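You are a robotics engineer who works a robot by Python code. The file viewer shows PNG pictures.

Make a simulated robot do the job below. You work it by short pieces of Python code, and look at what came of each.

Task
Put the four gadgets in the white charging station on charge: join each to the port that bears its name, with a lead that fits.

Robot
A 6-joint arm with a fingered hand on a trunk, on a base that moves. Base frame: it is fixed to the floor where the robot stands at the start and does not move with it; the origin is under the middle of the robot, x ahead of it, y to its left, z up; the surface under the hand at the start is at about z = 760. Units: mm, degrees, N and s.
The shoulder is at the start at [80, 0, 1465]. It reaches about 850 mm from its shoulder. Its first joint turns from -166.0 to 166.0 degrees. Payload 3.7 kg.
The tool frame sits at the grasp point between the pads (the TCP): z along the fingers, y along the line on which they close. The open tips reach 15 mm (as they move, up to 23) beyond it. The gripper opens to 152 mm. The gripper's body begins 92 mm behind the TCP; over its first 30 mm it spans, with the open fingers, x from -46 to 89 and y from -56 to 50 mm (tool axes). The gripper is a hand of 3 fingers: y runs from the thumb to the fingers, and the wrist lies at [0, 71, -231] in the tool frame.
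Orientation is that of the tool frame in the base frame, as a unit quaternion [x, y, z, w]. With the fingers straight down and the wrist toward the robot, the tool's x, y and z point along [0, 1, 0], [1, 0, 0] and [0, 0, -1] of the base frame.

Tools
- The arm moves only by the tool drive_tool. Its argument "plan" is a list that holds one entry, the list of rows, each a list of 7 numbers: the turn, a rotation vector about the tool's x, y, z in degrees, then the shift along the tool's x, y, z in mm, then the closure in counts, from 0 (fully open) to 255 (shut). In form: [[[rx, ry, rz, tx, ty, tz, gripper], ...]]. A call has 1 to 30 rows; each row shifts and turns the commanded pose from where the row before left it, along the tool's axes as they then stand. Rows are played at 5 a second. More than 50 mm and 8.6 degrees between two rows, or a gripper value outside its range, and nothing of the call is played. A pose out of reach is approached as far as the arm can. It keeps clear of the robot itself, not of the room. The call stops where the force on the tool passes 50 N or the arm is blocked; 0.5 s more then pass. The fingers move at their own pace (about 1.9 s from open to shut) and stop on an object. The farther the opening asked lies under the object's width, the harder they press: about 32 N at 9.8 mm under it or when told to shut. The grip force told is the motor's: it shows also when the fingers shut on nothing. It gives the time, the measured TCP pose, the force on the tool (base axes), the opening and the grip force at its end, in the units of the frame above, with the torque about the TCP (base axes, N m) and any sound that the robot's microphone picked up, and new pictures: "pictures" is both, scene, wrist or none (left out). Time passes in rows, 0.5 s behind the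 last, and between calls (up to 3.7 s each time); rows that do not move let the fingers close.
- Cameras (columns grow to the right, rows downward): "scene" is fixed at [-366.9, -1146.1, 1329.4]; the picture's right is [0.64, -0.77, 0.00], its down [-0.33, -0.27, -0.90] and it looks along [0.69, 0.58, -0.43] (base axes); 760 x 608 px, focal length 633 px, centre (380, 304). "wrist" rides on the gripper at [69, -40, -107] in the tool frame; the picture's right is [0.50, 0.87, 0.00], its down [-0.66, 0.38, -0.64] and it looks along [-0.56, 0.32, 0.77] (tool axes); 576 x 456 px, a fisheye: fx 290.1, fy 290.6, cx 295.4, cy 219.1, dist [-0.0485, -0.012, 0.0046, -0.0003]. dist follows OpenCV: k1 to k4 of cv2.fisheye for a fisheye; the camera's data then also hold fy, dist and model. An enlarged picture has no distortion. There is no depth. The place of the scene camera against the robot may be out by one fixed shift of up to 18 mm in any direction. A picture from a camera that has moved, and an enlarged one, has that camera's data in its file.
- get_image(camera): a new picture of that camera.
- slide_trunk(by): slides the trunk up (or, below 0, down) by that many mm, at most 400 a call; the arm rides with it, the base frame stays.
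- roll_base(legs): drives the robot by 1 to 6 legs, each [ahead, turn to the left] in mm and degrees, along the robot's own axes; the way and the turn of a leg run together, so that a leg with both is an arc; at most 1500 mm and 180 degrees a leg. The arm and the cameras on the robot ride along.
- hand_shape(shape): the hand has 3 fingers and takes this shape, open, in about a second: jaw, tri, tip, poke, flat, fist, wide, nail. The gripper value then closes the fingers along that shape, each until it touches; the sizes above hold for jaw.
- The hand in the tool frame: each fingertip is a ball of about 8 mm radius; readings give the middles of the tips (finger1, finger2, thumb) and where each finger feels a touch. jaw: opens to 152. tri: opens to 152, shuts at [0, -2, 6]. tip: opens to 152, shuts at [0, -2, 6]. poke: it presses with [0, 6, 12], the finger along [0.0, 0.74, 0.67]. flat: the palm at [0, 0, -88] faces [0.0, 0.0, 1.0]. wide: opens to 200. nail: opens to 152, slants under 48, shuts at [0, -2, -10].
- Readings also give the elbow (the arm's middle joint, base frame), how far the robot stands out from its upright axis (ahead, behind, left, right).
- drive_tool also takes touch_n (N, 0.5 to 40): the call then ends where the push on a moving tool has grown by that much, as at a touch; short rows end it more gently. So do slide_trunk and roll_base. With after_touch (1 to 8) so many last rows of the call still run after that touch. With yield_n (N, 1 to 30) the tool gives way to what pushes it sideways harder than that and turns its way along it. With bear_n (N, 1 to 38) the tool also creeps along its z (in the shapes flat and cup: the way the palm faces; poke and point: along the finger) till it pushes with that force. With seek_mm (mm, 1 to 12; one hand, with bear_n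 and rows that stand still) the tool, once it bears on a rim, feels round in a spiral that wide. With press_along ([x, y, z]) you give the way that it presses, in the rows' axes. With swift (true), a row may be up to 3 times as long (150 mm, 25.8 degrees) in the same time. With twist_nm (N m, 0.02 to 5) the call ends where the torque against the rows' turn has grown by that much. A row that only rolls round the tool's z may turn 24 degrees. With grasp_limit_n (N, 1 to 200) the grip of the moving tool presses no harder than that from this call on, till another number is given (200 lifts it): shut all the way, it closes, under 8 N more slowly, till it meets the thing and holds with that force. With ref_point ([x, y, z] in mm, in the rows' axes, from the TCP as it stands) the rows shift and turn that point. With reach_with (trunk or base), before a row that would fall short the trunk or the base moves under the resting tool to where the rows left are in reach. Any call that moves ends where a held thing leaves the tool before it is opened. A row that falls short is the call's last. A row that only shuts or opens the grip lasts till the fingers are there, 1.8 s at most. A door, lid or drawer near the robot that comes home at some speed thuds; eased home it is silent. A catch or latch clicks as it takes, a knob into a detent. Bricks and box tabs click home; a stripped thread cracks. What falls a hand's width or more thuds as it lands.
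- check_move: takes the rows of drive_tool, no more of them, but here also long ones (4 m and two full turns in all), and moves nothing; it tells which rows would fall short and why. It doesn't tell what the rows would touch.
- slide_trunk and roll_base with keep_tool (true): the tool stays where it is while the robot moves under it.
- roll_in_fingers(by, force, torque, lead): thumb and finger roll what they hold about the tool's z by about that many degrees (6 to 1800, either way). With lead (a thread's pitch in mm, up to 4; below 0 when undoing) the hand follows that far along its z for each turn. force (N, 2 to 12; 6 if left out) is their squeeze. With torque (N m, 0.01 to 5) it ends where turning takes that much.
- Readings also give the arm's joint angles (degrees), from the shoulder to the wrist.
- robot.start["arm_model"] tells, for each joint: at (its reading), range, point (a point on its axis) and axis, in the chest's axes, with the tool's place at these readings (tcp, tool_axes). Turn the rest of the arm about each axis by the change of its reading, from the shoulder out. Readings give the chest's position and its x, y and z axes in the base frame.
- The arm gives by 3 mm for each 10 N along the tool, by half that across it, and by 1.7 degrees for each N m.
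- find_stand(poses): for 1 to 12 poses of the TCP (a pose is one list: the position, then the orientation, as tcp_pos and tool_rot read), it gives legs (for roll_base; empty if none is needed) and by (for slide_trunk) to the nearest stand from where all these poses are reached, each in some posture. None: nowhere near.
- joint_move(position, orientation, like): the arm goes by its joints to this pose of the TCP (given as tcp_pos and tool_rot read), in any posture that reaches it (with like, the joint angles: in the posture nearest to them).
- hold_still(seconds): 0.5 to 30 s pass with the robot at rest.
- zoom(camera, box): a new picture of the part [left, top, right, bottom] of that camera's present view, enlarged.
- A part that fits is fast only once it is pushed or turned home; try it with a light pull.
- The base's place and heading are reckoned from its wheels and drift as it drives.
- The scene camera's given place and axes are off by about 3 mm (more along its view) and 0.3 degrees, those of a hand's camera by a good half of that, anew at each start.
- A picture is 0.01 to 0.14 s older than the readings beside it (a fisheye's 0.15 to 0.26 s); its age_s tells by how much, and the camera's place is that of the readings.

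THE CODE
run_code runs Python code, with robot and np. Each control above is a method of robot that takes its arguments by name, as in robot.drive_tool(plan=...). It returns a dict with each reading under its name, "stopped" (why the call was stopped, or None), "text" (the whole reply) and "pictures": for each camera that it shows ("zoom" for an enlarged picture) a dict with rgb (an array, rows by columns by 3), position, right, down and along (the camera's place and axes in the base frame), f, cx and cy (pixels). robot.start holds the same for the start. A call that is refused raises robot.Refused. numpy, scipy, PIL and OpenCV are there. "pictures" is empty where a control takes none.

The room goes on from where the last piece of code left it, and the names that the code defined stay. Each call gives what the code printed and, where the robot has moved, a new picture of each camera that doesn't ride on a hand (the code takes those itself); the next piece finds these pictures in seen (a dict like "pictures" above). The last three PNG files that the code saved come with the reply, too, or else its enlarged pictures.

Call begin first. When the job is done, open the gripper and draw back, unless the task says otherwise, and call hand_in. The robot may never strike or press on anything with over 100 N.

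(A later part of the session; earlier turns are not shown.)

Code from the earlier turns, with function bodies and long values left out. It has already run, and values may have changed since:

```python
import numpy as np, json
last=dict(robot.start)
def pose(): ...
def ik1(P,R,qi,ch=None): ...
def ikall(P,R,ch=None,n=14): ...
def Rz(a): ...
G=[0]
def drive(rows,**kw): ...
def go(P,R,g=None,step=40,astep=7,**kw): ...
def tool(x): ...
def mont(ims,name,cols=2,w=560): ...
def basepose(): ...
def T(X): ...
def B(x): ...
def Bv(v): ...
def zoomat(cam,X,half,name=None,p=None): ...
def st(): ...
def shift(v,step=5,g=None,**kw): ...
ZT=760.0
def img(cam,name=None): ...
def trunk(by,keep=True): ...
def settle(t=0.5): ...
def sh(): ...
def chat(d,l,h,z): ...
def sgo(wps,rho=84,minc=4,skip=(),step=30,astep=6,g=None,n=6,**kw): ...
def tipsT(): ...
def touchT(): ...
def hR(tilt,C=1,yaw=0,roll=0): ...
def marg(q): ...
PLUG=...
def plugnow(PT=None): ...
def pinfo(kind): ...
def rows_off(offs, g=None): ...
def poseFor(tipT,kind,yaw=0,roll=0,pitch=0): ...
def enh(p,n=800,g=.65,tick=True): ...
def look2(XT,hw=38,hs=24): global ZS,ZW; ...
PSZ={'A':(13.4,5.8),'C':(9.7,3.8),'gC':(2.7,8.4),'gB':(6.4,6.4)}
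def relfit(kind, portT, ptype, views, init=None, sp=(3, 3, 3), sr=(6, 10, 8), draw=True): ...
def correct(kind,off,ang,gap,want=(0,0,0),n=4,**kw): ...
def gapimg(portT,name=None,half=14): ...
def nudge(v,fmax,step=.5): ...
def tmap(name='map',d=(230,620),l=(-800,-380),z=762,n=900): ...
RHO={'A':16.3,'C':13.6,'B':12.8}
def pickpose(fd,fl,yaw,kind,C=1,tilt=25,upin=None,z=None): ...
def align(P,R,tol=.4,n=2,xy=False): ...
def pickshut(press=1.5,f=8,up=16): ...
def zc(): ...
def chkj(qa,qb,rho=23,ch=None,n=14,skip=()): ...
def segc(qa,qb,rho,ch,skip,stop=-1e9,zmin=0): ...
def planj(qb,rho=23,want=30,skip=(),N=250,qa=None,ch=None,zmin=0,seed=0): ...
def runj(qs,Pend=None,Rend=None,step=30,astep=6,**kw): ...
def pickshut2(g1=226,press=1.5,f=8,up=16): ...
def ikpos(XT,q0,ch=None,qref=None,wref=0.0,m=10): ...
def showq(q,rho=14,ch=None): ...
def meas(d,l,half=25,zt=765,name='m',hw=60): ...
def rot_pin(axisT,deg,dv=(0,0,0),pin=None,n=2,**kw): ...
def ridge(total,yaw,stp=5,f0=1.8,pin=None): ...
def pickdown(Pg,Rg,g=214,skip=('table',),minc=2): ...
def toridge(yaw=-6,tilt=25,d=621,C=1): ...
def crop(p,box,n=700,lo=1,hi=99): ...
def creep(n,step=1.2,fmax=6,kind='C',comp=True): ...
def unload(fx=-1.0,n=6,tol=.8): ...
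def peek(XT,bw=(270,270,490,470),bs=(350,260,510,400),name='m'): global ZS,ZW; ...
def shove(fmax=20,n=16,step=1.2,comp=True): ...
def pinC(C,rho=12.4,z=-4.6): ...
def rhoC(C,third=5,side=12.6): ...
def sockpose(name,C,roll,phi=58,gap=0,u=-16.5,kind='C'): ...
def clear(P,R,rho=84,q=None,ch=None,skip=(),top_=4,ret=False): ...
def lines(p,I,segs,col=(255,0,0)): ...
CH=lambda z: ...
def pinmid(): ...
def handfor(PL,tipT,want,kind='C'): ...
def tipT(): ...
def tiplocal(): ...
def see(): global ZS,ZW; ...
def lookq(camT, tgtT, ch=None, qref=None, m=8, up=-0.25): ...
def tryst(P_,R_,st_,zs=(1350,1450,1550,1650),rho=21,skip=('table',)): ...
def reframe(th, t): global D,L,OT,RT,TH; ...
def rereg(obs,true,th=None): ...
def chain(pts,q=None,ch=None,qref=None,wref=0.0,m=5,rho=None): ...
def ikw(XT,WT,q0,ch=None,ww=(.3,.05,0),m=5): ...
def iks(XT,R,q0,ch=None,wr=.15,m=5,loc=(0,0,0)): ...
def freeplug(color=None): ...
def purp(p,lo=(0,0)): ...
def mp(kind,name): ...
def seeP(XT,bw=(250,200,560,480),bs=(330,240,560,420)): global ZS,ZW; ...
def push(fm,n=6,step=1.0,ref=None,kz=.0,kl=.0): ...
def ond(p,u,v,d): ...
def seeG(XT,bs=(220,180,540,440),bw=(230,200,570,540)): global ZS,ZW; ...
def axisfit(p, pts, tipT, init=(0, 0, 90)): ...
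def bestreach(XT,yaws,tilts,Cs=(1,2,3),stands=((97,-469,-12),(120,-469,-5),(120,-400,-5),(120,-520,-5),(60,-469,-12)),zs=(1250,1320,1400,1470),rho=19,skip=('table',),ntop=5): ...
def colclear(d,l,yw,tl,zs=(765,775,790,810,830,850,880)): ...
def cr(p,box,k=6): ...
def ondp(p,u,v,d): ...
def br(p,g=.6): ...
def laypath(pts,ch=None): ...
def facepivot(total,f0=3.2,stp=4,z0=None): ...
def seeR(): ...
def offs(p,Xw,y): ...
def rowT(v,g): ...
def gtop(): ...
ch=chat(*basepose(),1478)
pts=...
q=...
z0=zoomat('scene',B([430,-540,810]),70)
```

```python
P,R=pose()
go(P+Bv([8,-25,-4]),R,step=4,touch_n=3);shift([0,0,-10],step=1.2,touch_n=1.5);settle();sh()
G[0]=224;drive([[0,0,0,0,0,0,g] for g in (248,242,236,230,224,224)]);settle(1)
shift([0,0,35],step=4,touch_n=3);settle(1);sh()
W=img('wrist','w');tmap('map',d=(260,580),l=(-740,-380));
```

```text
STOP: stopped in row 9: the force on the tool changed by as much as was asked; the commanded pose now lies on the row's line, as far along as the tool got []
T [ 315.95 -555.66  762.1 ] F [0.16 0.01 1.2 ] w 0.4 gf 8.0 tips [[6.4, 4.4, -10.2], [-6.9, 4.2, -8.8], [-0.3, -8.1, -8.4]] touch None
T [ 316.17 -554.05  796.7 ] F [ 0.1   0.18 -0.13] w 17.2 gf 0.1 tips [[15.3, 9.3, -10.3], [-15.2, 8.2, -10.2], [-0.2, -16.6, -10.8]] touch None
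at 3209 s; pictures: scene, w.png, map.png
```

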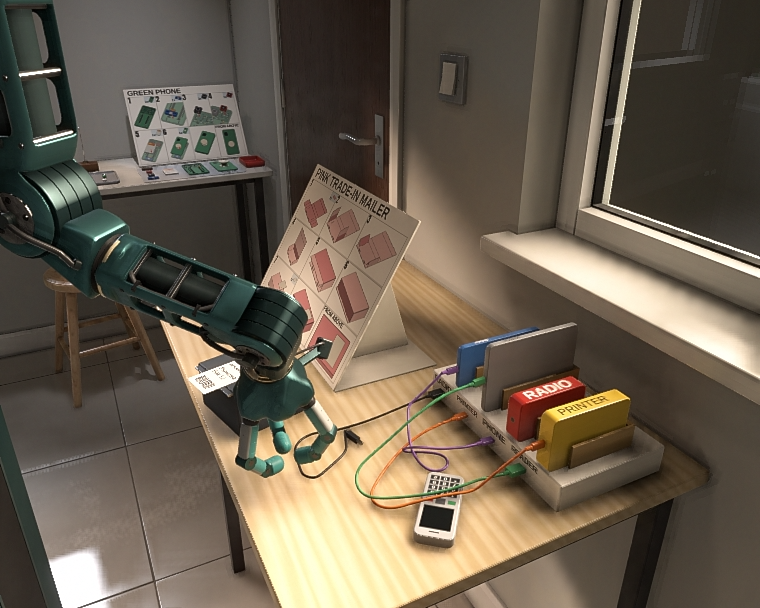

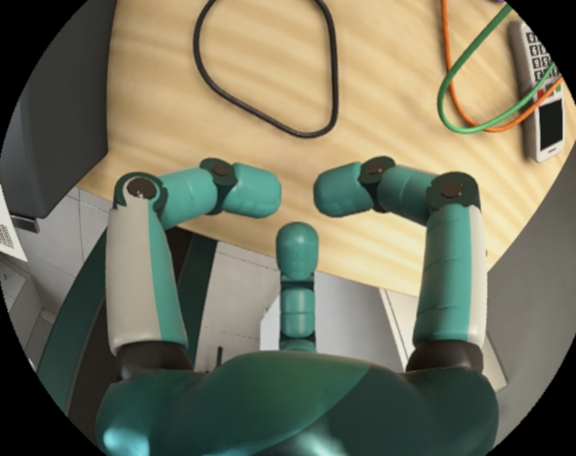

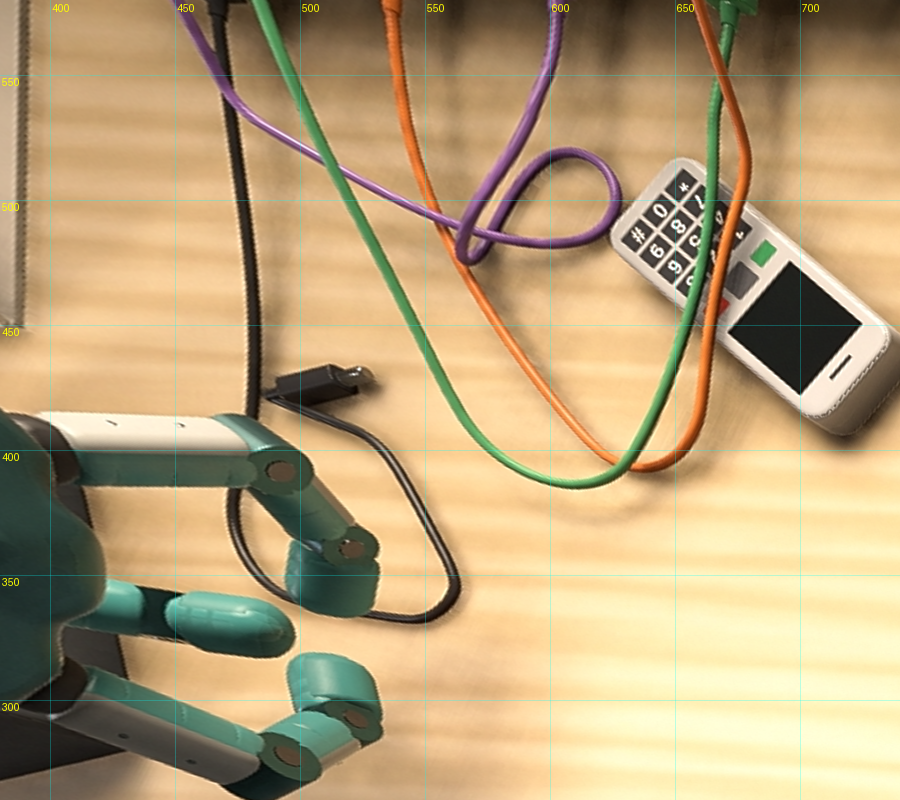

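```python
R_=hR(8,1,yaw=28);G[0]=226;P_=B([377,-545,790])
qb=ikall(P_,R_,n=4);print(qb);qs,c=planj(qb[0],rho=18,want=15,zmin=780);assert c>8;runj(qs,P_,R_)
sgo([(B([377,-545,779]),R_)],rho=17,step=8,skip=('table',));settle();sh();print(tipsT())
z=meas(390,-530,half=50,zt=762,hw=130)
```

```text
[array([  10.86,    8.02,    0.  ,   62.27,   11.23, -105.14,    6.24])]
plan clear 26.7 [array([  11.,    8.,    0.,   62.,   11., -105.,    6.])] [array([ 377., -545.,  790.])]
worst ((60.0, 'disp2', 'cam'), array([ 377., -545.,  779.])) ikerr 0.0 q [  10.88    9.21    0.     57.94   11.07 -102.05    5.59]
T [ 375.71 -544.8   778.9 ] F [ 0.3   0.   -0.13] w 17.2 gf 0.1 tips [[15.3, 9.3, -10.3], [-15.2, 8.2, -10.2], [-0.2, -16.6, -10.8]] touch None
[[ 390.3  -537.57  791.6 ]
 [ 373.39 -562.67  787.7 ]
 [ 360.29 -536.83  788.44]]
at 3213 s; pictures: scene, m.png
```

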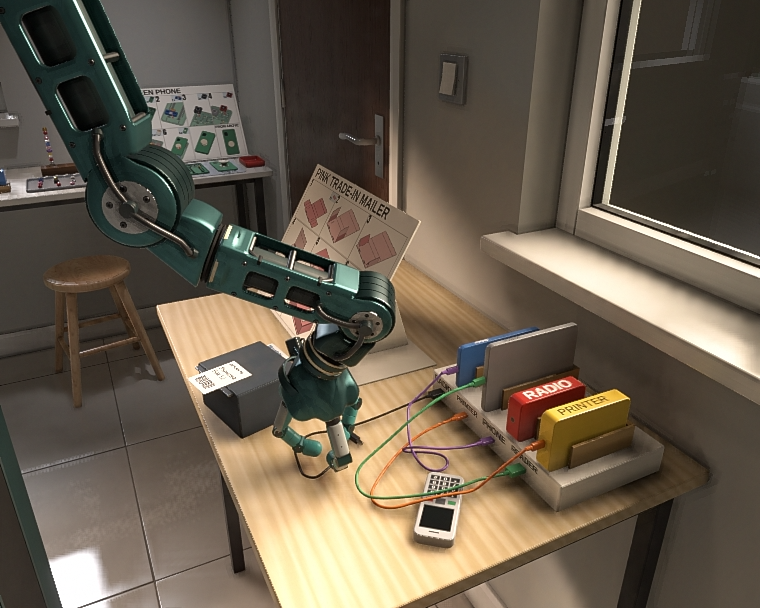

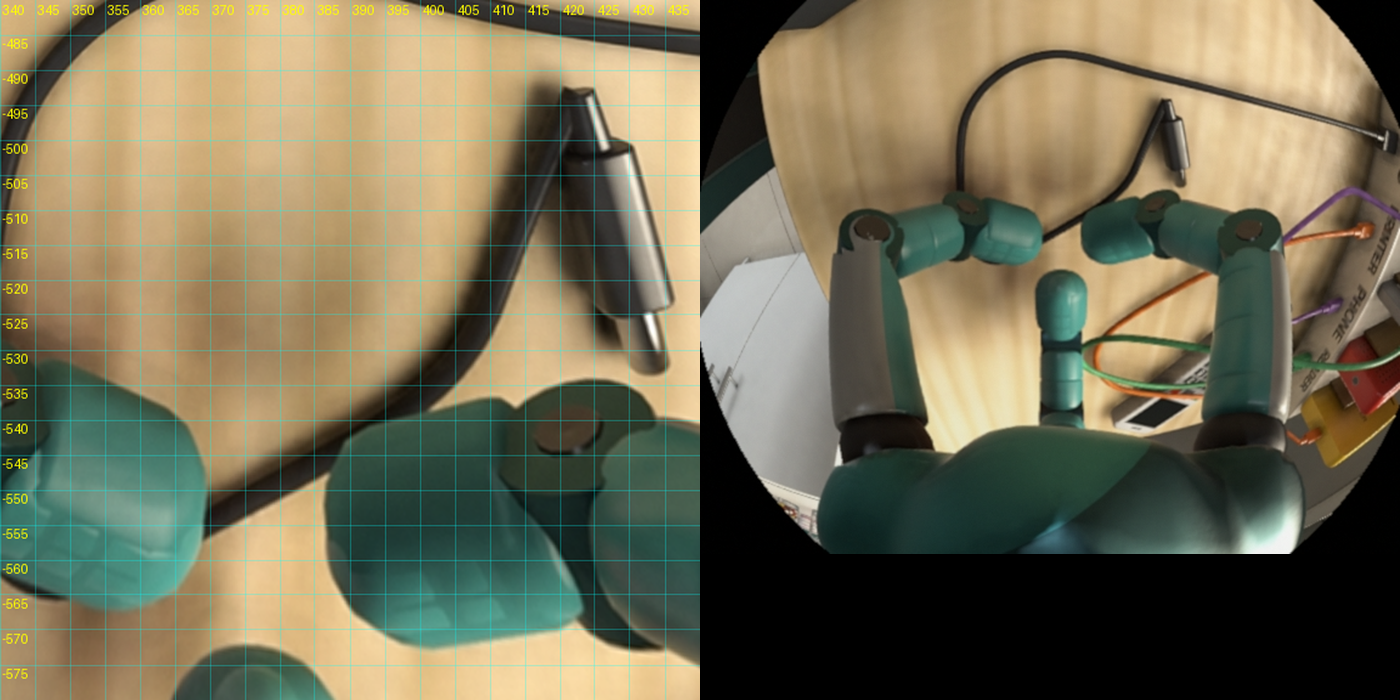

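```python
R_=hR(15,1,yaw=30)
go(B([386,-545,776]),R_,step=4);align(B([386,-545,772]),R_,xy=True)
shift([0,0,-18],step=1.5,touch_n=2);settle();sh()
G[0]=255;drive([[0,0,0,0,0,0,255]]*6,grasp_limit_n=5);settle();sh()
shift([0,0,4],step=2);settle();P,R=pose();z0=T(P)[2]
go(B([362,-566,z0+1]),hR(12,1,yaw=24),step=4,astep=2,touch_n=4);settle();w0=img('wrist')
go(B([345,-585,z0+1]),hR(10,1,yaw=10),step=4,astep=2,touch_n=4);settle();sh()
mont([w0,img('wrist')],'m',w=576);tmap('map',d=(260,580),l=(-740,-380));
```

```text
STOP: stopped in row 12: the force on the tool changed by as much as was asked; the commanded pose now lies on the row's line, as far along as the tool got []
T [ 386.45 -545.06  763.3 ] F [-0.19  0.28 -0.1 ] w 17.3 gf 0.1 tips [[15.3, 9.3, -10.3], [-15.2, 8.2, -10.2], [-0.2, -16.6, -10.8]] touch [None, None, [-4.1, -21.3, -1.6]]
T [ 386.12 -545.65  762.5 ] F [-0.87 -0.5   4.25] w 0.0 gf 5.4 tips [[5.1, 2.5, -8.4], [-7.2, 3.3, -8.4], [-0.2, -7.2, -8.6]] touch None
T [ 346.28 -585.66  765.7 ] F [0.07 0.05 0.  ] w 0.0 gf 4.8 tips [[4.5, 3.3, -8.1], [-7.2, 3.3, -8.4], [0.1, -6.9, -8.1]] touch None
at 3227 s; pictures: scene, m.png, map.png
```

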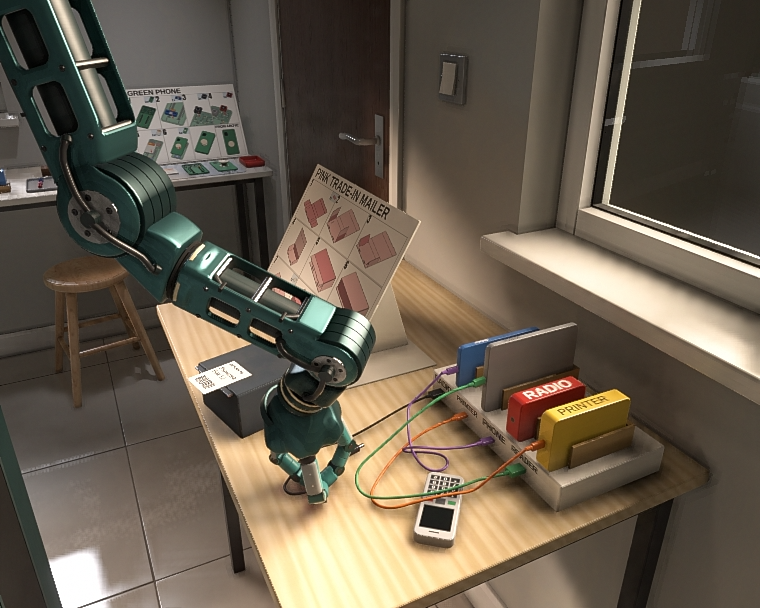

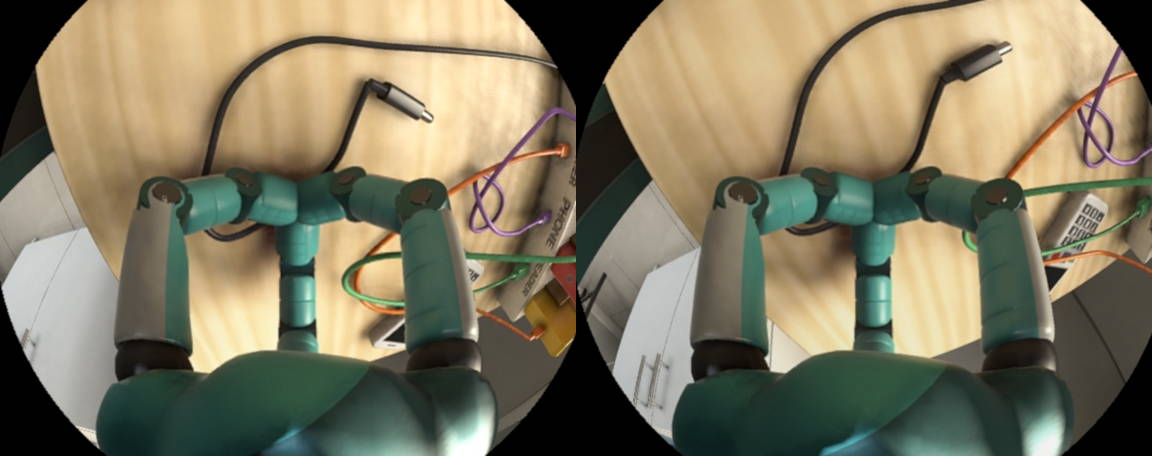

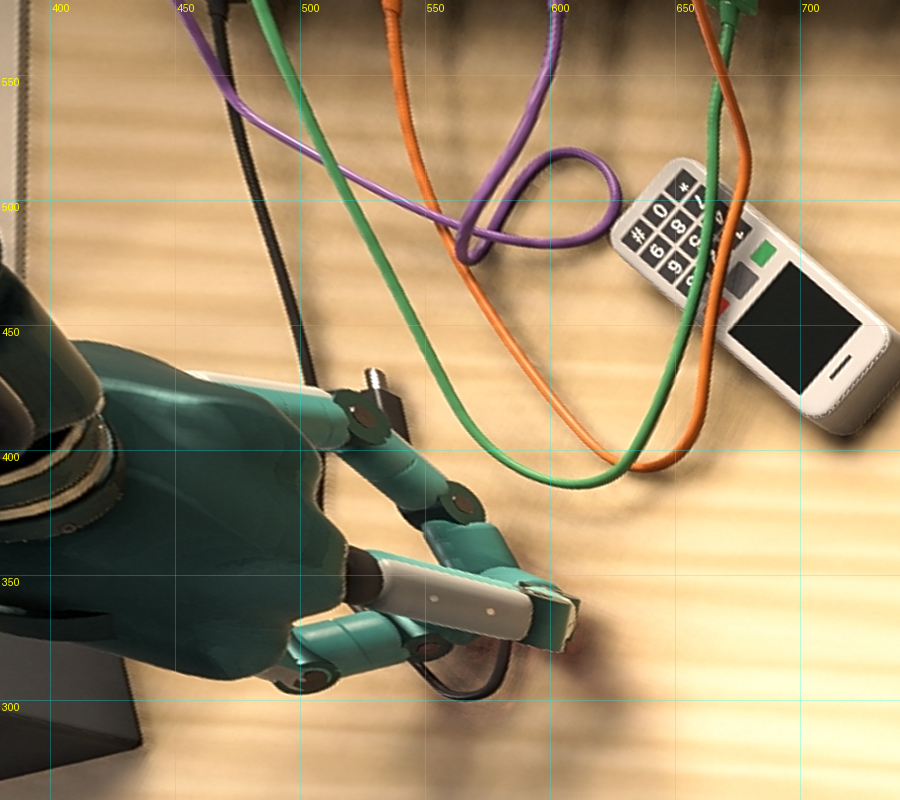

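```python
shift([0,0,-8],step=1.2,touch_n=1.5);settle();sh()
G[0]=224;drive([[0,0,0,0,0,0,g] for g in (248,242,236,230,224,224)]);settle(1)
shift([0,0,30],step=4,touch_n=3);settle(1);sh()
z=meas(400,-535,half=60,zt=763,hw=130);tmap('map',d=(260,580),l=(-740,-380));
```

```text
STOP: stopped in row 4: the force on the tool changed by as much as was asked; the commanded pose now lies on the row's line, as far along as the tool got []
T [ 345.46 -585.    761.7 ] F [0.33 0.29 0.54] w 0.0 gf 5.3 tips [[4.5, 3.3, -8.1], [-7.2, 3.3, -8.4], [0.0, -6.4, -8.6]] touch None
T [ 345.69 -585.69  793.5 ] F [ 0.08 -0.01  0.16] w 18.9 gf 0.0 tips [[15.2, 9.3, -9.6], [-15.7, 10.2, -9.8], [-0.1, -18.3, -9.4]] touch None
at 3235 s; pictures: scene, m.png, map.png
```

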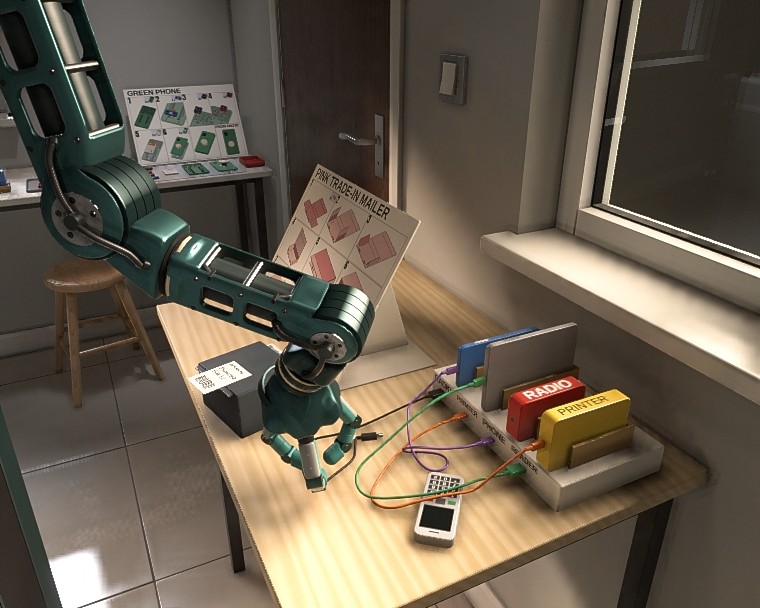

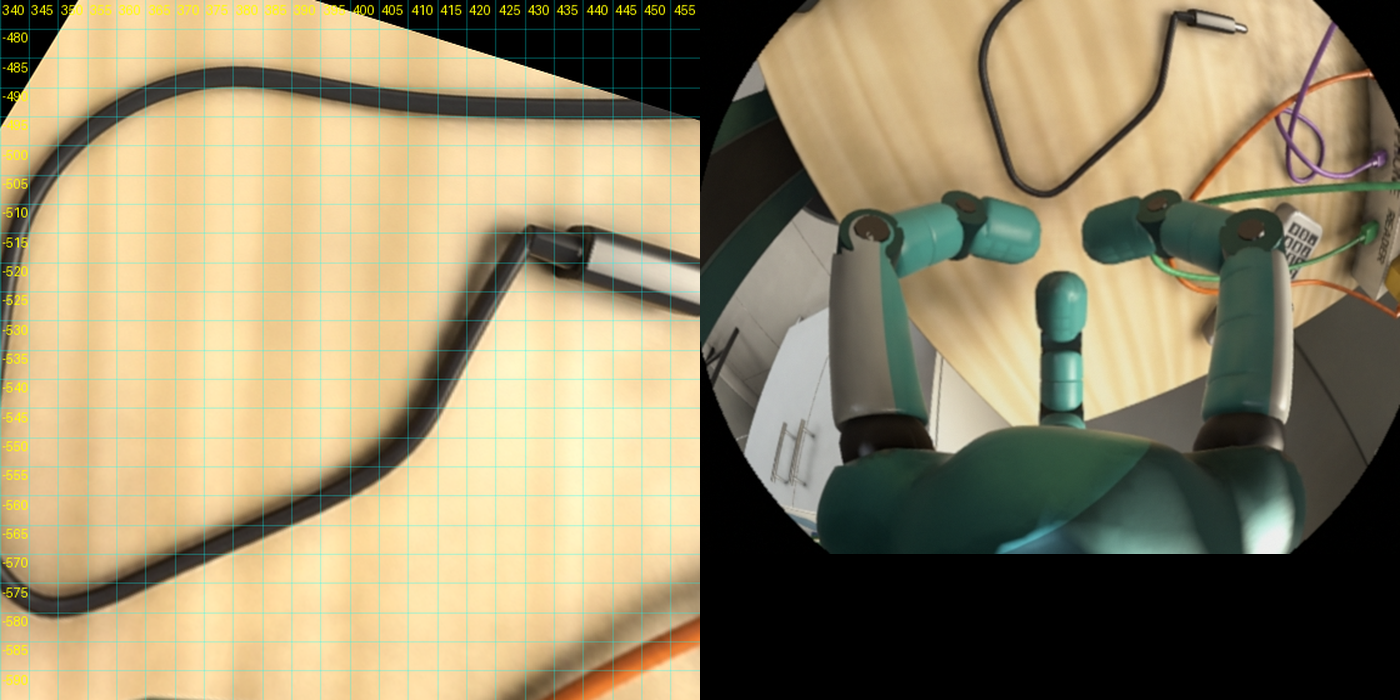

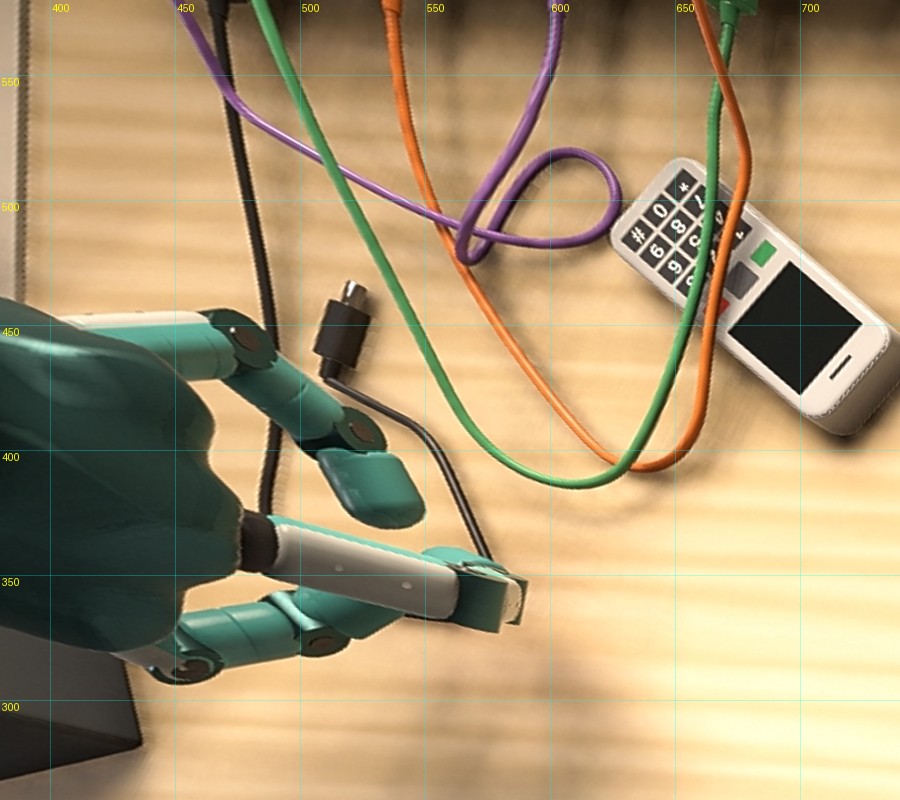

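```python
PINC=np.array([-5.6,-3.25,-8]);PC=np.array([-5.7,-3.5,-6.2]);RH=[8,13.1,13.1]
trunk(1450-last['chest position'][2]);settle()
Pg,Rg=pickpose(460,-525,-12,'B',1,17,-12.5,z=762.2)
G[0]=218
P_=Pg+[0,0,36]
qb=ikall(P_,Rg,n=4);print(qb);qs,c=planj(qb[0],rho=20,want=20,zmin=788);assert c>8
runj(qs,P_,Rg);settle();sh()
z=meas(449,-520,half=32,zt=765,hw=80);zs=zoomat('scene',B([450,-520,765]),20);enh(zs).save('zs.png')
```

```text
trunk None 1452.8
[array([  7.66,   4.28,   0.  ,  74.28,  32.75, -89.39,  43.6 ])]
plan clear 31.2 [array([  8.,   4.,   0.,  74.,  33., -89.,  44.])] [array([ 455.08, -523.95,  798.17])]
T [ 455.18 -525.36  798.4 ] F [ 0.4  -0.26 -0.22] w 21.0 gf 0.0 tips [[16.0, 10.3, -10.4], [-16.7, 9.9, -10.6], [-0.4, -19.3, -9.7]] touch None
at 3239 s; pictures: scene, m.png, zs.png
```

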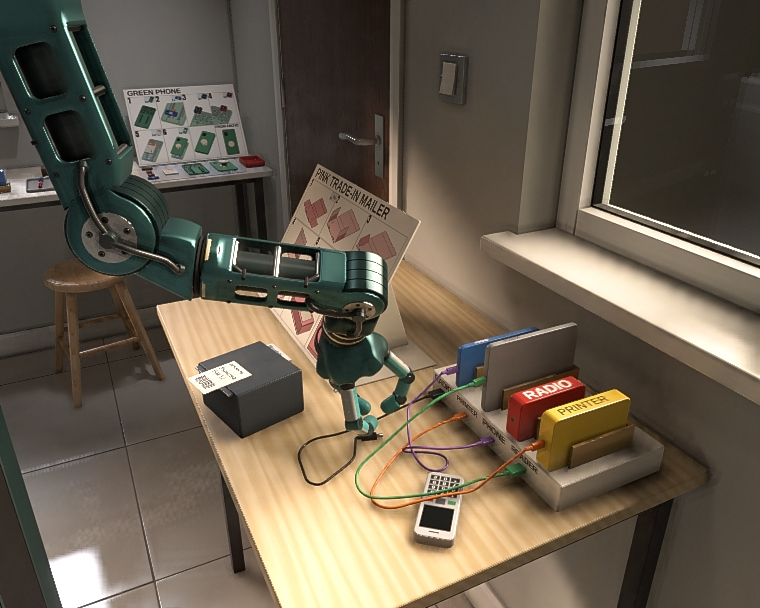

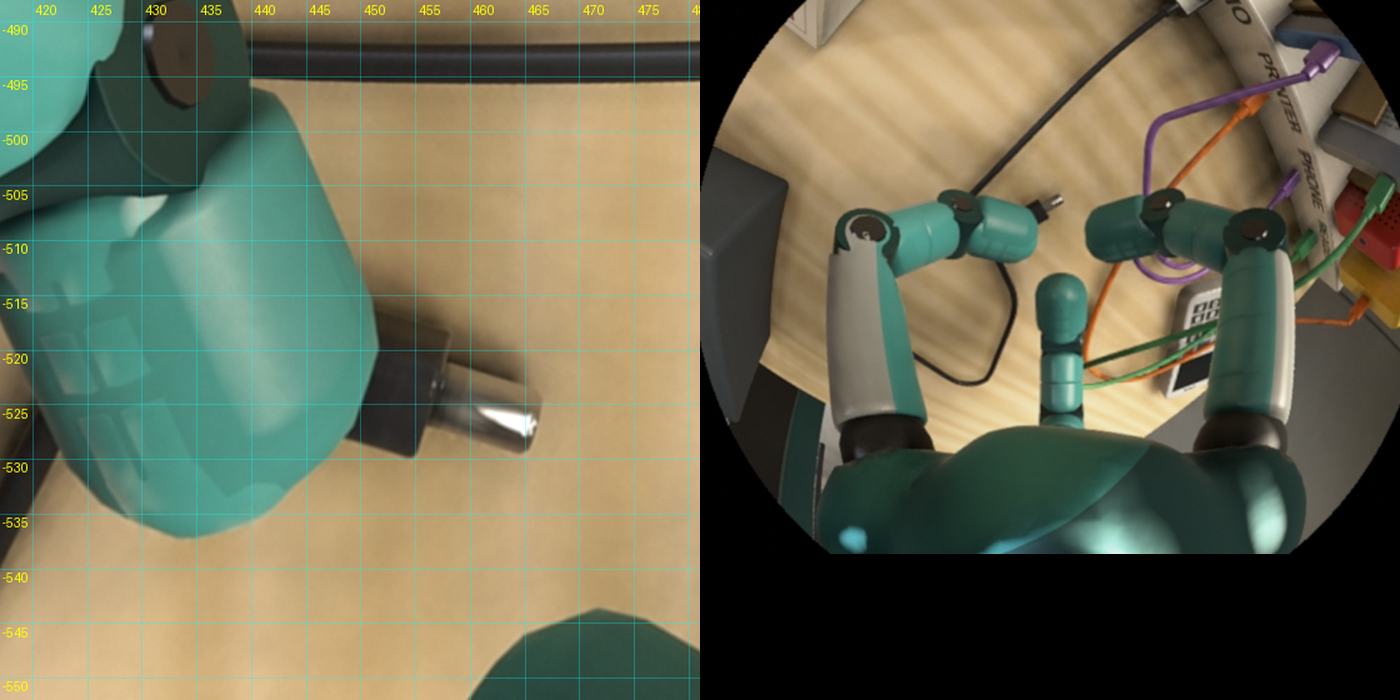

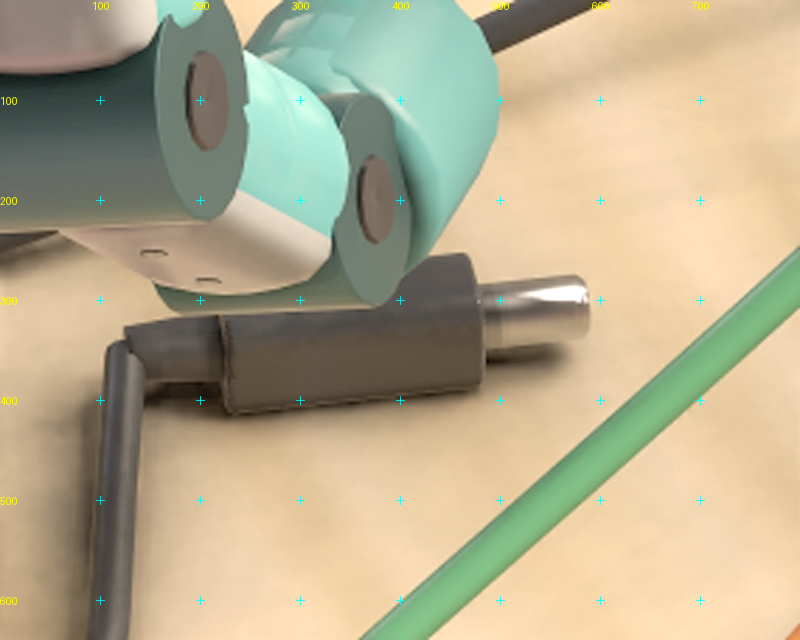

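```python
import inspect
print(RHO,PINC,PC,ZT)
settle();sh()
a=zoomat('wrist',B([445,-521,765]),70);b=zoomat('scene',B([445,-521,775]),90)
mont([a,b],'m',w=700)
```

```text
{'A': 16.3, 'C': 13.6, 'B': 12.8} [-5.6  -3.25 -8.  ] [-5.7 -3.5 -6.2] 760.0
T [ 454.61 -524.54  798.4 ] F [0.07 0.   0.06] w 21.0 gf 0.0 tips [[16.0, 10.3, -10.4], [-16.7, 9.9, -10.6], [-0.4, -19.3, -9.7]] touch None
at 3240 s; pictures: scene, m.png
```

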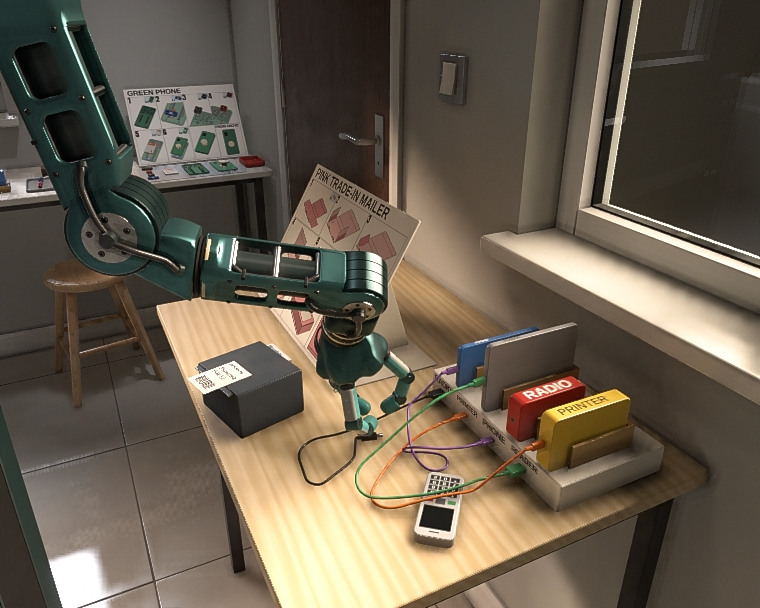

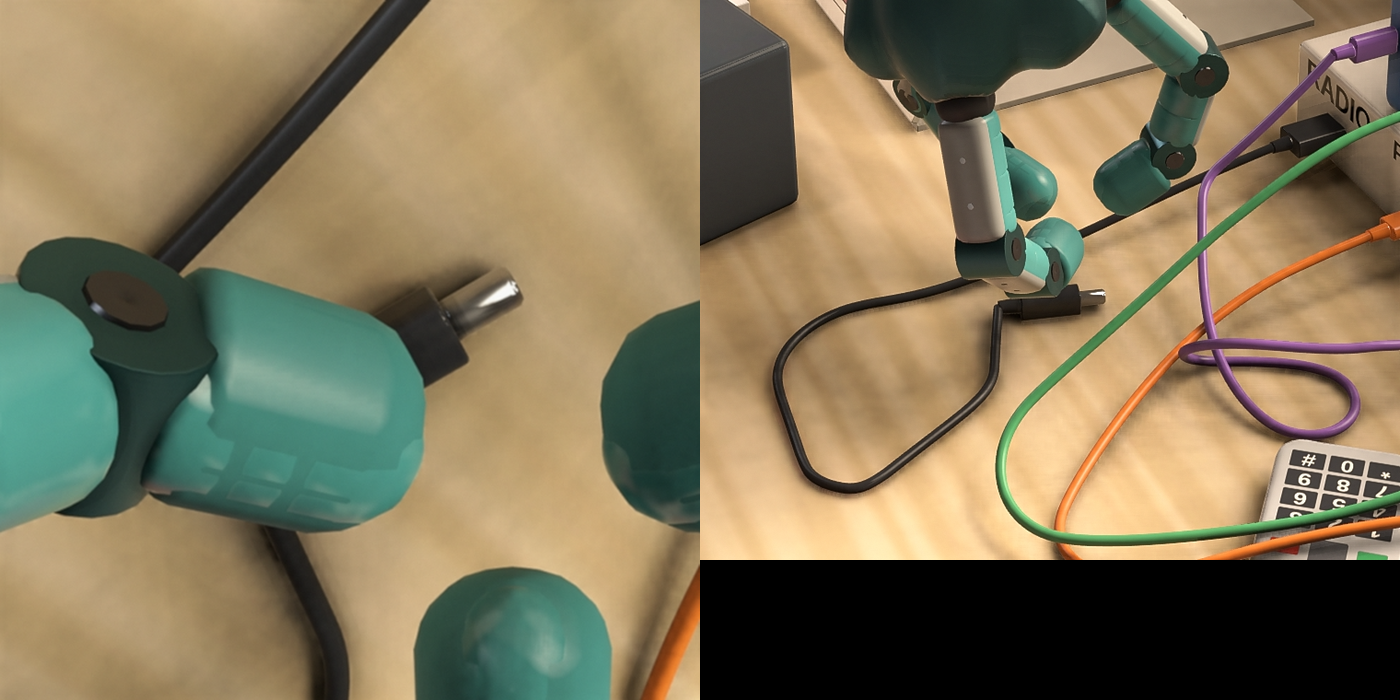

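```python
Pg,Rg=pickpose(456.3,-523.7,-11,'B',1,17,-12.5,z=762.2)
print(T(Pg))
a=pickdown(Pg,Rg,g=218)
print(tipsT(),touchT())
b=zoomat('scene',B([445,-521,768]),30)
mont([a,b],'m',w=700)
```

```text
[ 451.36 -522.74  762.17]
worst ((47.5, 'disp2', 'f3.1.1.0'), array([ 451.36, -522.74,  776.17])) ikerr 0.0 q [  7.75   5.39   0.    67.77  32.65 -85.41  39.79]
STOP: stopped in row 10: the force on the tool changed by as much as was asked; the commanded pose now lies on the row's line, as far along as the tool got []
T [ 450.18 -520.91  761.7 ] F [ 0.54 -0.24  1.02] w 22.2 gf 0.1 tips [[16.0, 10.3, -10.4], [-16.1, 8.9, -10.0], [-0.4, -19.3, -9.7]] touch None
err [-1.18  1.83 -0.47]
[[ 464.91 -524.77  777.13]
 [ 435.4  -534.1   768.49]
 [ 441.2  -502.35  768.16]] []
at 3246 s; pictures: scene, m.png
```

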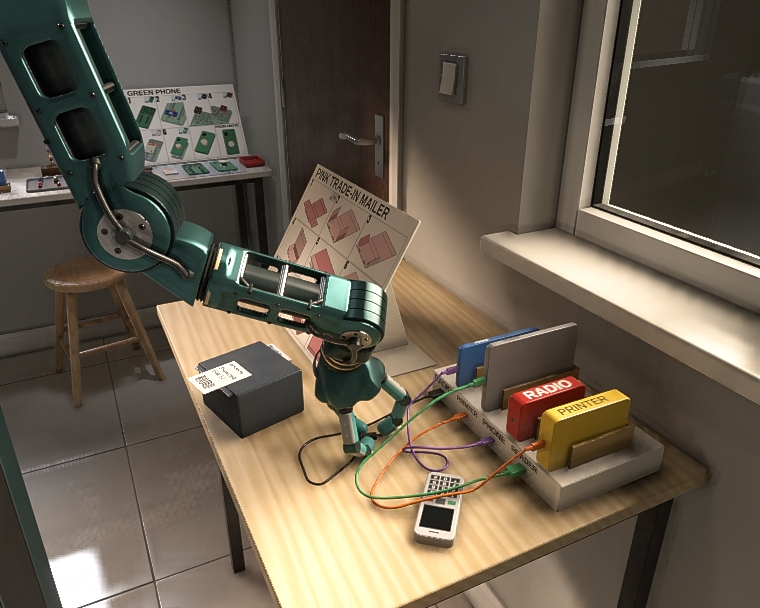

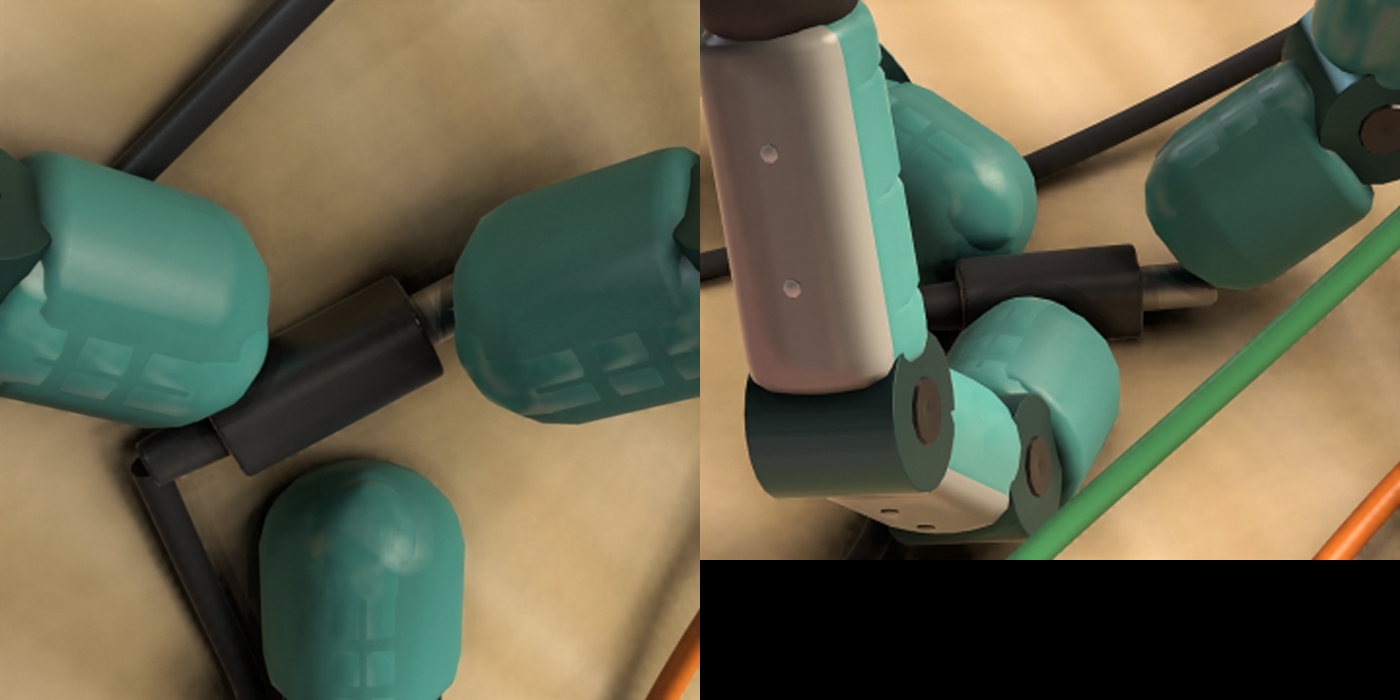

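```python
shift([1.2,-1.0,1.5],step=.8);settle();sh()
G[0]=226;drive([[0,0,0,0,0,0,226]]*4,grasp_limit_n=5);settle();sh();print(tipsT())
shift([0,0,-5],step=.7,touch_n=1.5);settle();sh();print(tipsT(),touchT())
a=zoomat('wrist',tool([0,0,-5]),70);b=zoomat('scene',B([445,-521,768]),30)
mont([a,b],'m',w=700)
```

```text
T [ 451.35 -523.5   763.3 ] F [-0.4  -0.11  0.19] w 21.5 gf 0.1 tips [[16.0, 10.3, -10.4], [-16.1, 8.9, -10.0], [-0.1, -18.8, -9.8]] touch None
T [ 451.63 -523.55  763.3 ] F [-0.1   0.1  -0.07] w 16.6 gf 0.1 tips [[13.9, 7.5, -10.3], [-14.3, 8.2, -10.0], [0.1, -17.2, -10.0]] touch None
[[ 463.61 -525.43  777.74]
 [ 438.26 -535.46  770.46]
 [ 443.65 -506.76  770.39]]
STOP: stopped in row 5: the force on the tool changed by as much as was asked; the commanded pose now lies on the row's line, as far along as the tool got []
T [ 452.37 -523.04  762.6 ] F [0.11 0.65 0.41] w 16.5 gf 0.0 tips [[13.9, 7.5, -10.3], [-14.3, 8.2, -10.0], [0.3, -16.4, -9.9]] touch None
[[ 464.34 -524.95  777.05]
 [ 439.   -534.97  769.72]
 [ 444.83 -506.97  769.8 ]] []
at 3251 s; pictures: scene, m.png
```

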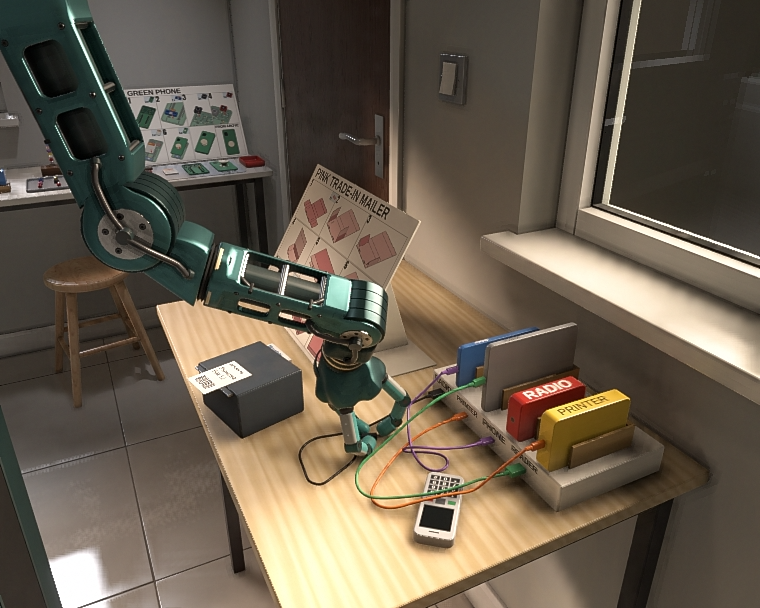

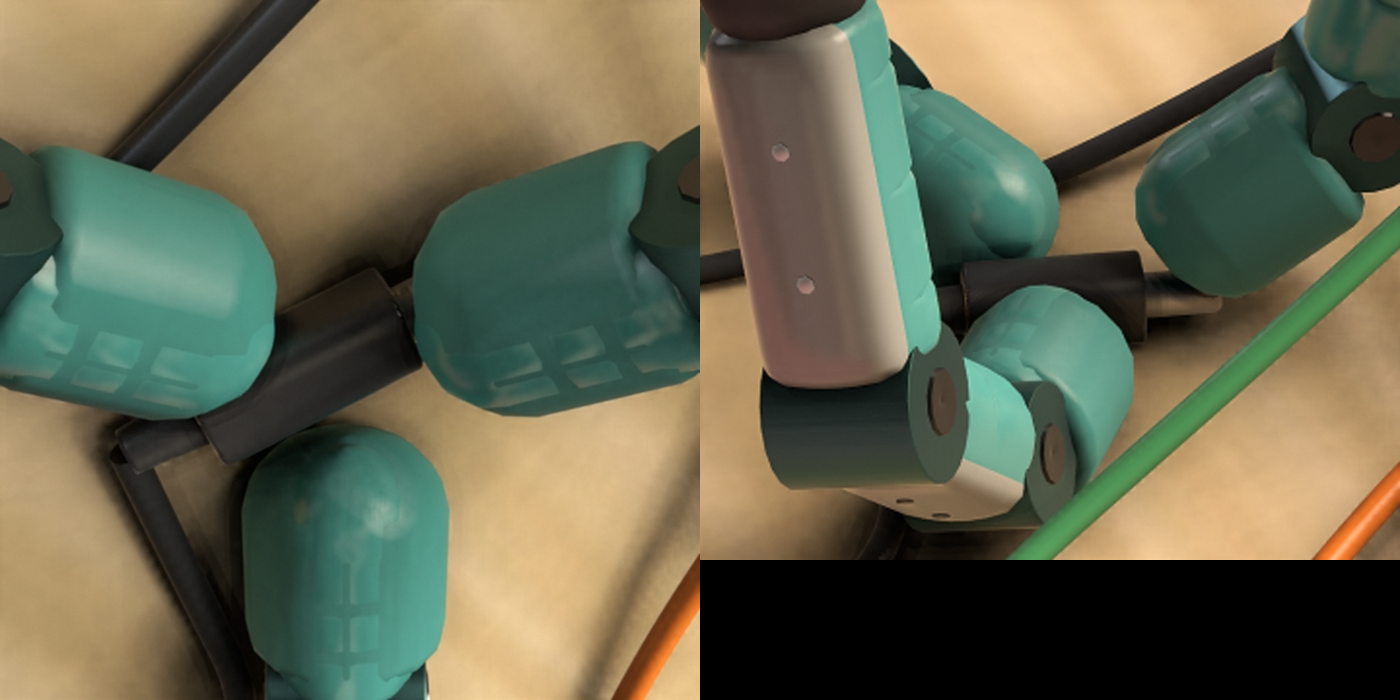

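```python
shift([0,0,-2.2],step=.8);settle();sh();print(tipsT())
G[0]=255;drive([[0,0,0,0,0,0,255]]*6,grasp_limit_n=4);settle();sh();print(tipsT(),touchT())
a=zoomat('wrist',tool([0,0,-5]),70);b=zoomat('scene',B([445,-521,768]),30)
shift([0,0,14],step=3,grasp_limit_n=5);settle();sh();print(tipsT(),touchT())
c=zoomat('wrist',tool([0,0,-5]),70);d_=zoomat('scene',B([445,-521,778]),30)
mont([a,b,c,d_],'m',w=600)
```

```text
T [ 453.33 -522.5   761.4 ] F [-0.59  0.18  4.09] w 17.1 gf 0.1 tips [[15.0, 9.0, -9.7], [-14.3, 8.2, -10.0], [0.3, -16.4, -9.9]] touch [None, [-19.2, 5.5, -2.1], [-4.6, -19.7, -3.3]]
[[ 466.95 -525.48  775.74]
 [ 439.98 -534.42  768.55]
 [ 445.81 -506.42  768.6 ]]
T [ 453.29 -523.14  761.8 ] F [0.43 0.44 3.53] w 9.9 gf 4.6 tips [[10.5, 6.3, -11.1], [-10.8, 7.6, -9.7], [0.1, -13.4, -9.8]] touch [[6.7, 3.4, -5.8], [-8.3, 0.5, -9.8], [-3.9, -7.3, -10.2]]
[[ 461.57 -525.03  775.98]
 [ 442.98 -533.34  769.43]
 [ 446.53 -509.95  769.29]] [array([ 458.75, -523.83,  769.53]), array([ 443.09, -525.82,  769.15]), array([ 444.62, -517.  ,  769.53])]
T [ 452.38 -521.46  774.2 ] F [ 0.21 -0.17 -0.37] w 9.3 gf 3.9 tips [[10.2, 5.7, -10.6], [-10.8, 7.6, -9.7], [0.1, -13.4, -9.8]] touch [[6.0, 0.9, -4.2], [-8.3, 0.8, -10.1], [-2.8, -6.7, -10.0]]
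[[ 460.38 -522.86  787.72]
 [ 442.09 -531.63  781.89]
 [ 445.65 -508.24  781.66]] [array([ 456.92, -520.09,  779.85]), array([ 442.2 , -524.38,  781.91]), array([ 444.97, -515.5 ,  782.1 ])]
at 3256 s; pictures: scene, m.png
```

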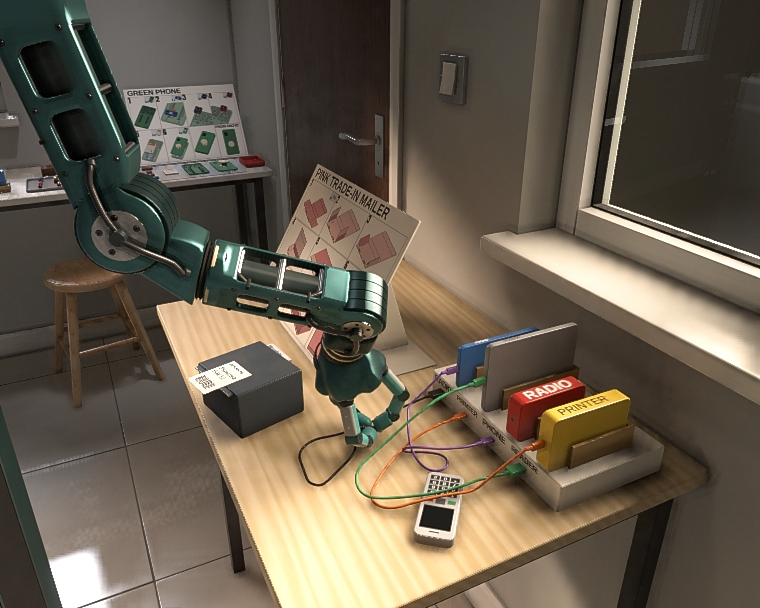

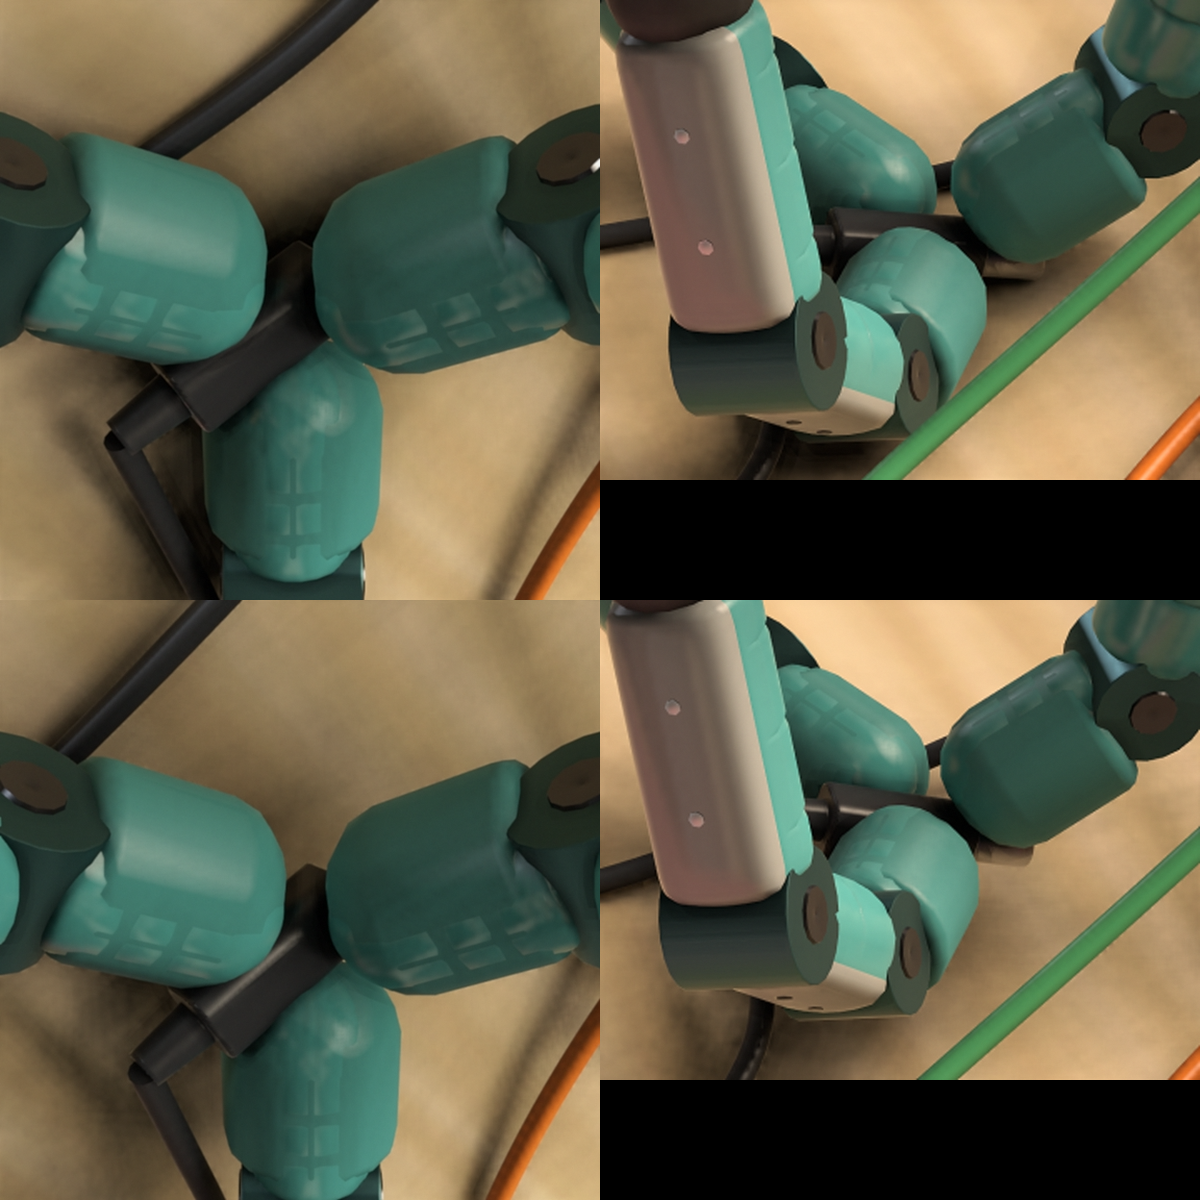

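```python
print(PLUG,PSZ)
shift([0,0,20],step=4);settle();sh();print(tipsT(),touchT())
look2(T(tool([0,0,-6])),hw=48,hs=22)
```

```text
{'A': {'Lb': 22, 'w': 15.3, 't': 8, 'Ls': 12, 'ws': 12, 'ts': 4.5, 'Lr': 7.5}, 'C': {'Lb': 18.5, 'w': 10.8, 't': 6, 'Ls': 6.8, 'ws': 8.2, 'ts': 2.5, 'Lr': 8.5}, 'B': {'Lb': 22, 'w': 9, 't': 9, 'Ls': 9, 'ws': 5.5, 'ts': 5.5}} {'A': (13.4, 5.8), 'C': (9.7, 3.8), 'gC': (2.7, 8.4), 'gB': (6.4, 6.4)}
T [ 451.89 -524.46  793.9 ] F [-0.48  0.17 -0.16] w 9.3 gf 3.8 tips [[10.2, 5.7, -10.6], [-10.8, 7.6, -9.7], [0.1, -13.4, -9.8]] touch [[6.3, 0.7, -4.2], [-8.0, 0.6, -10.6], [-3.0, -7.9, -9.8]]
[[ 459.89 -525.87  807.42]
 [ 441.6  -534.63  801.59]
 [ 445.17 -511.25  801.36]] [array([ 456.65, -522.81,  799.6 ]), array([ 441.79, -527.06,  802.14]), array([ 444.  , -517.45,  801.38])]
at 3258 s; pictures: scene, zw.png, zs.png
```

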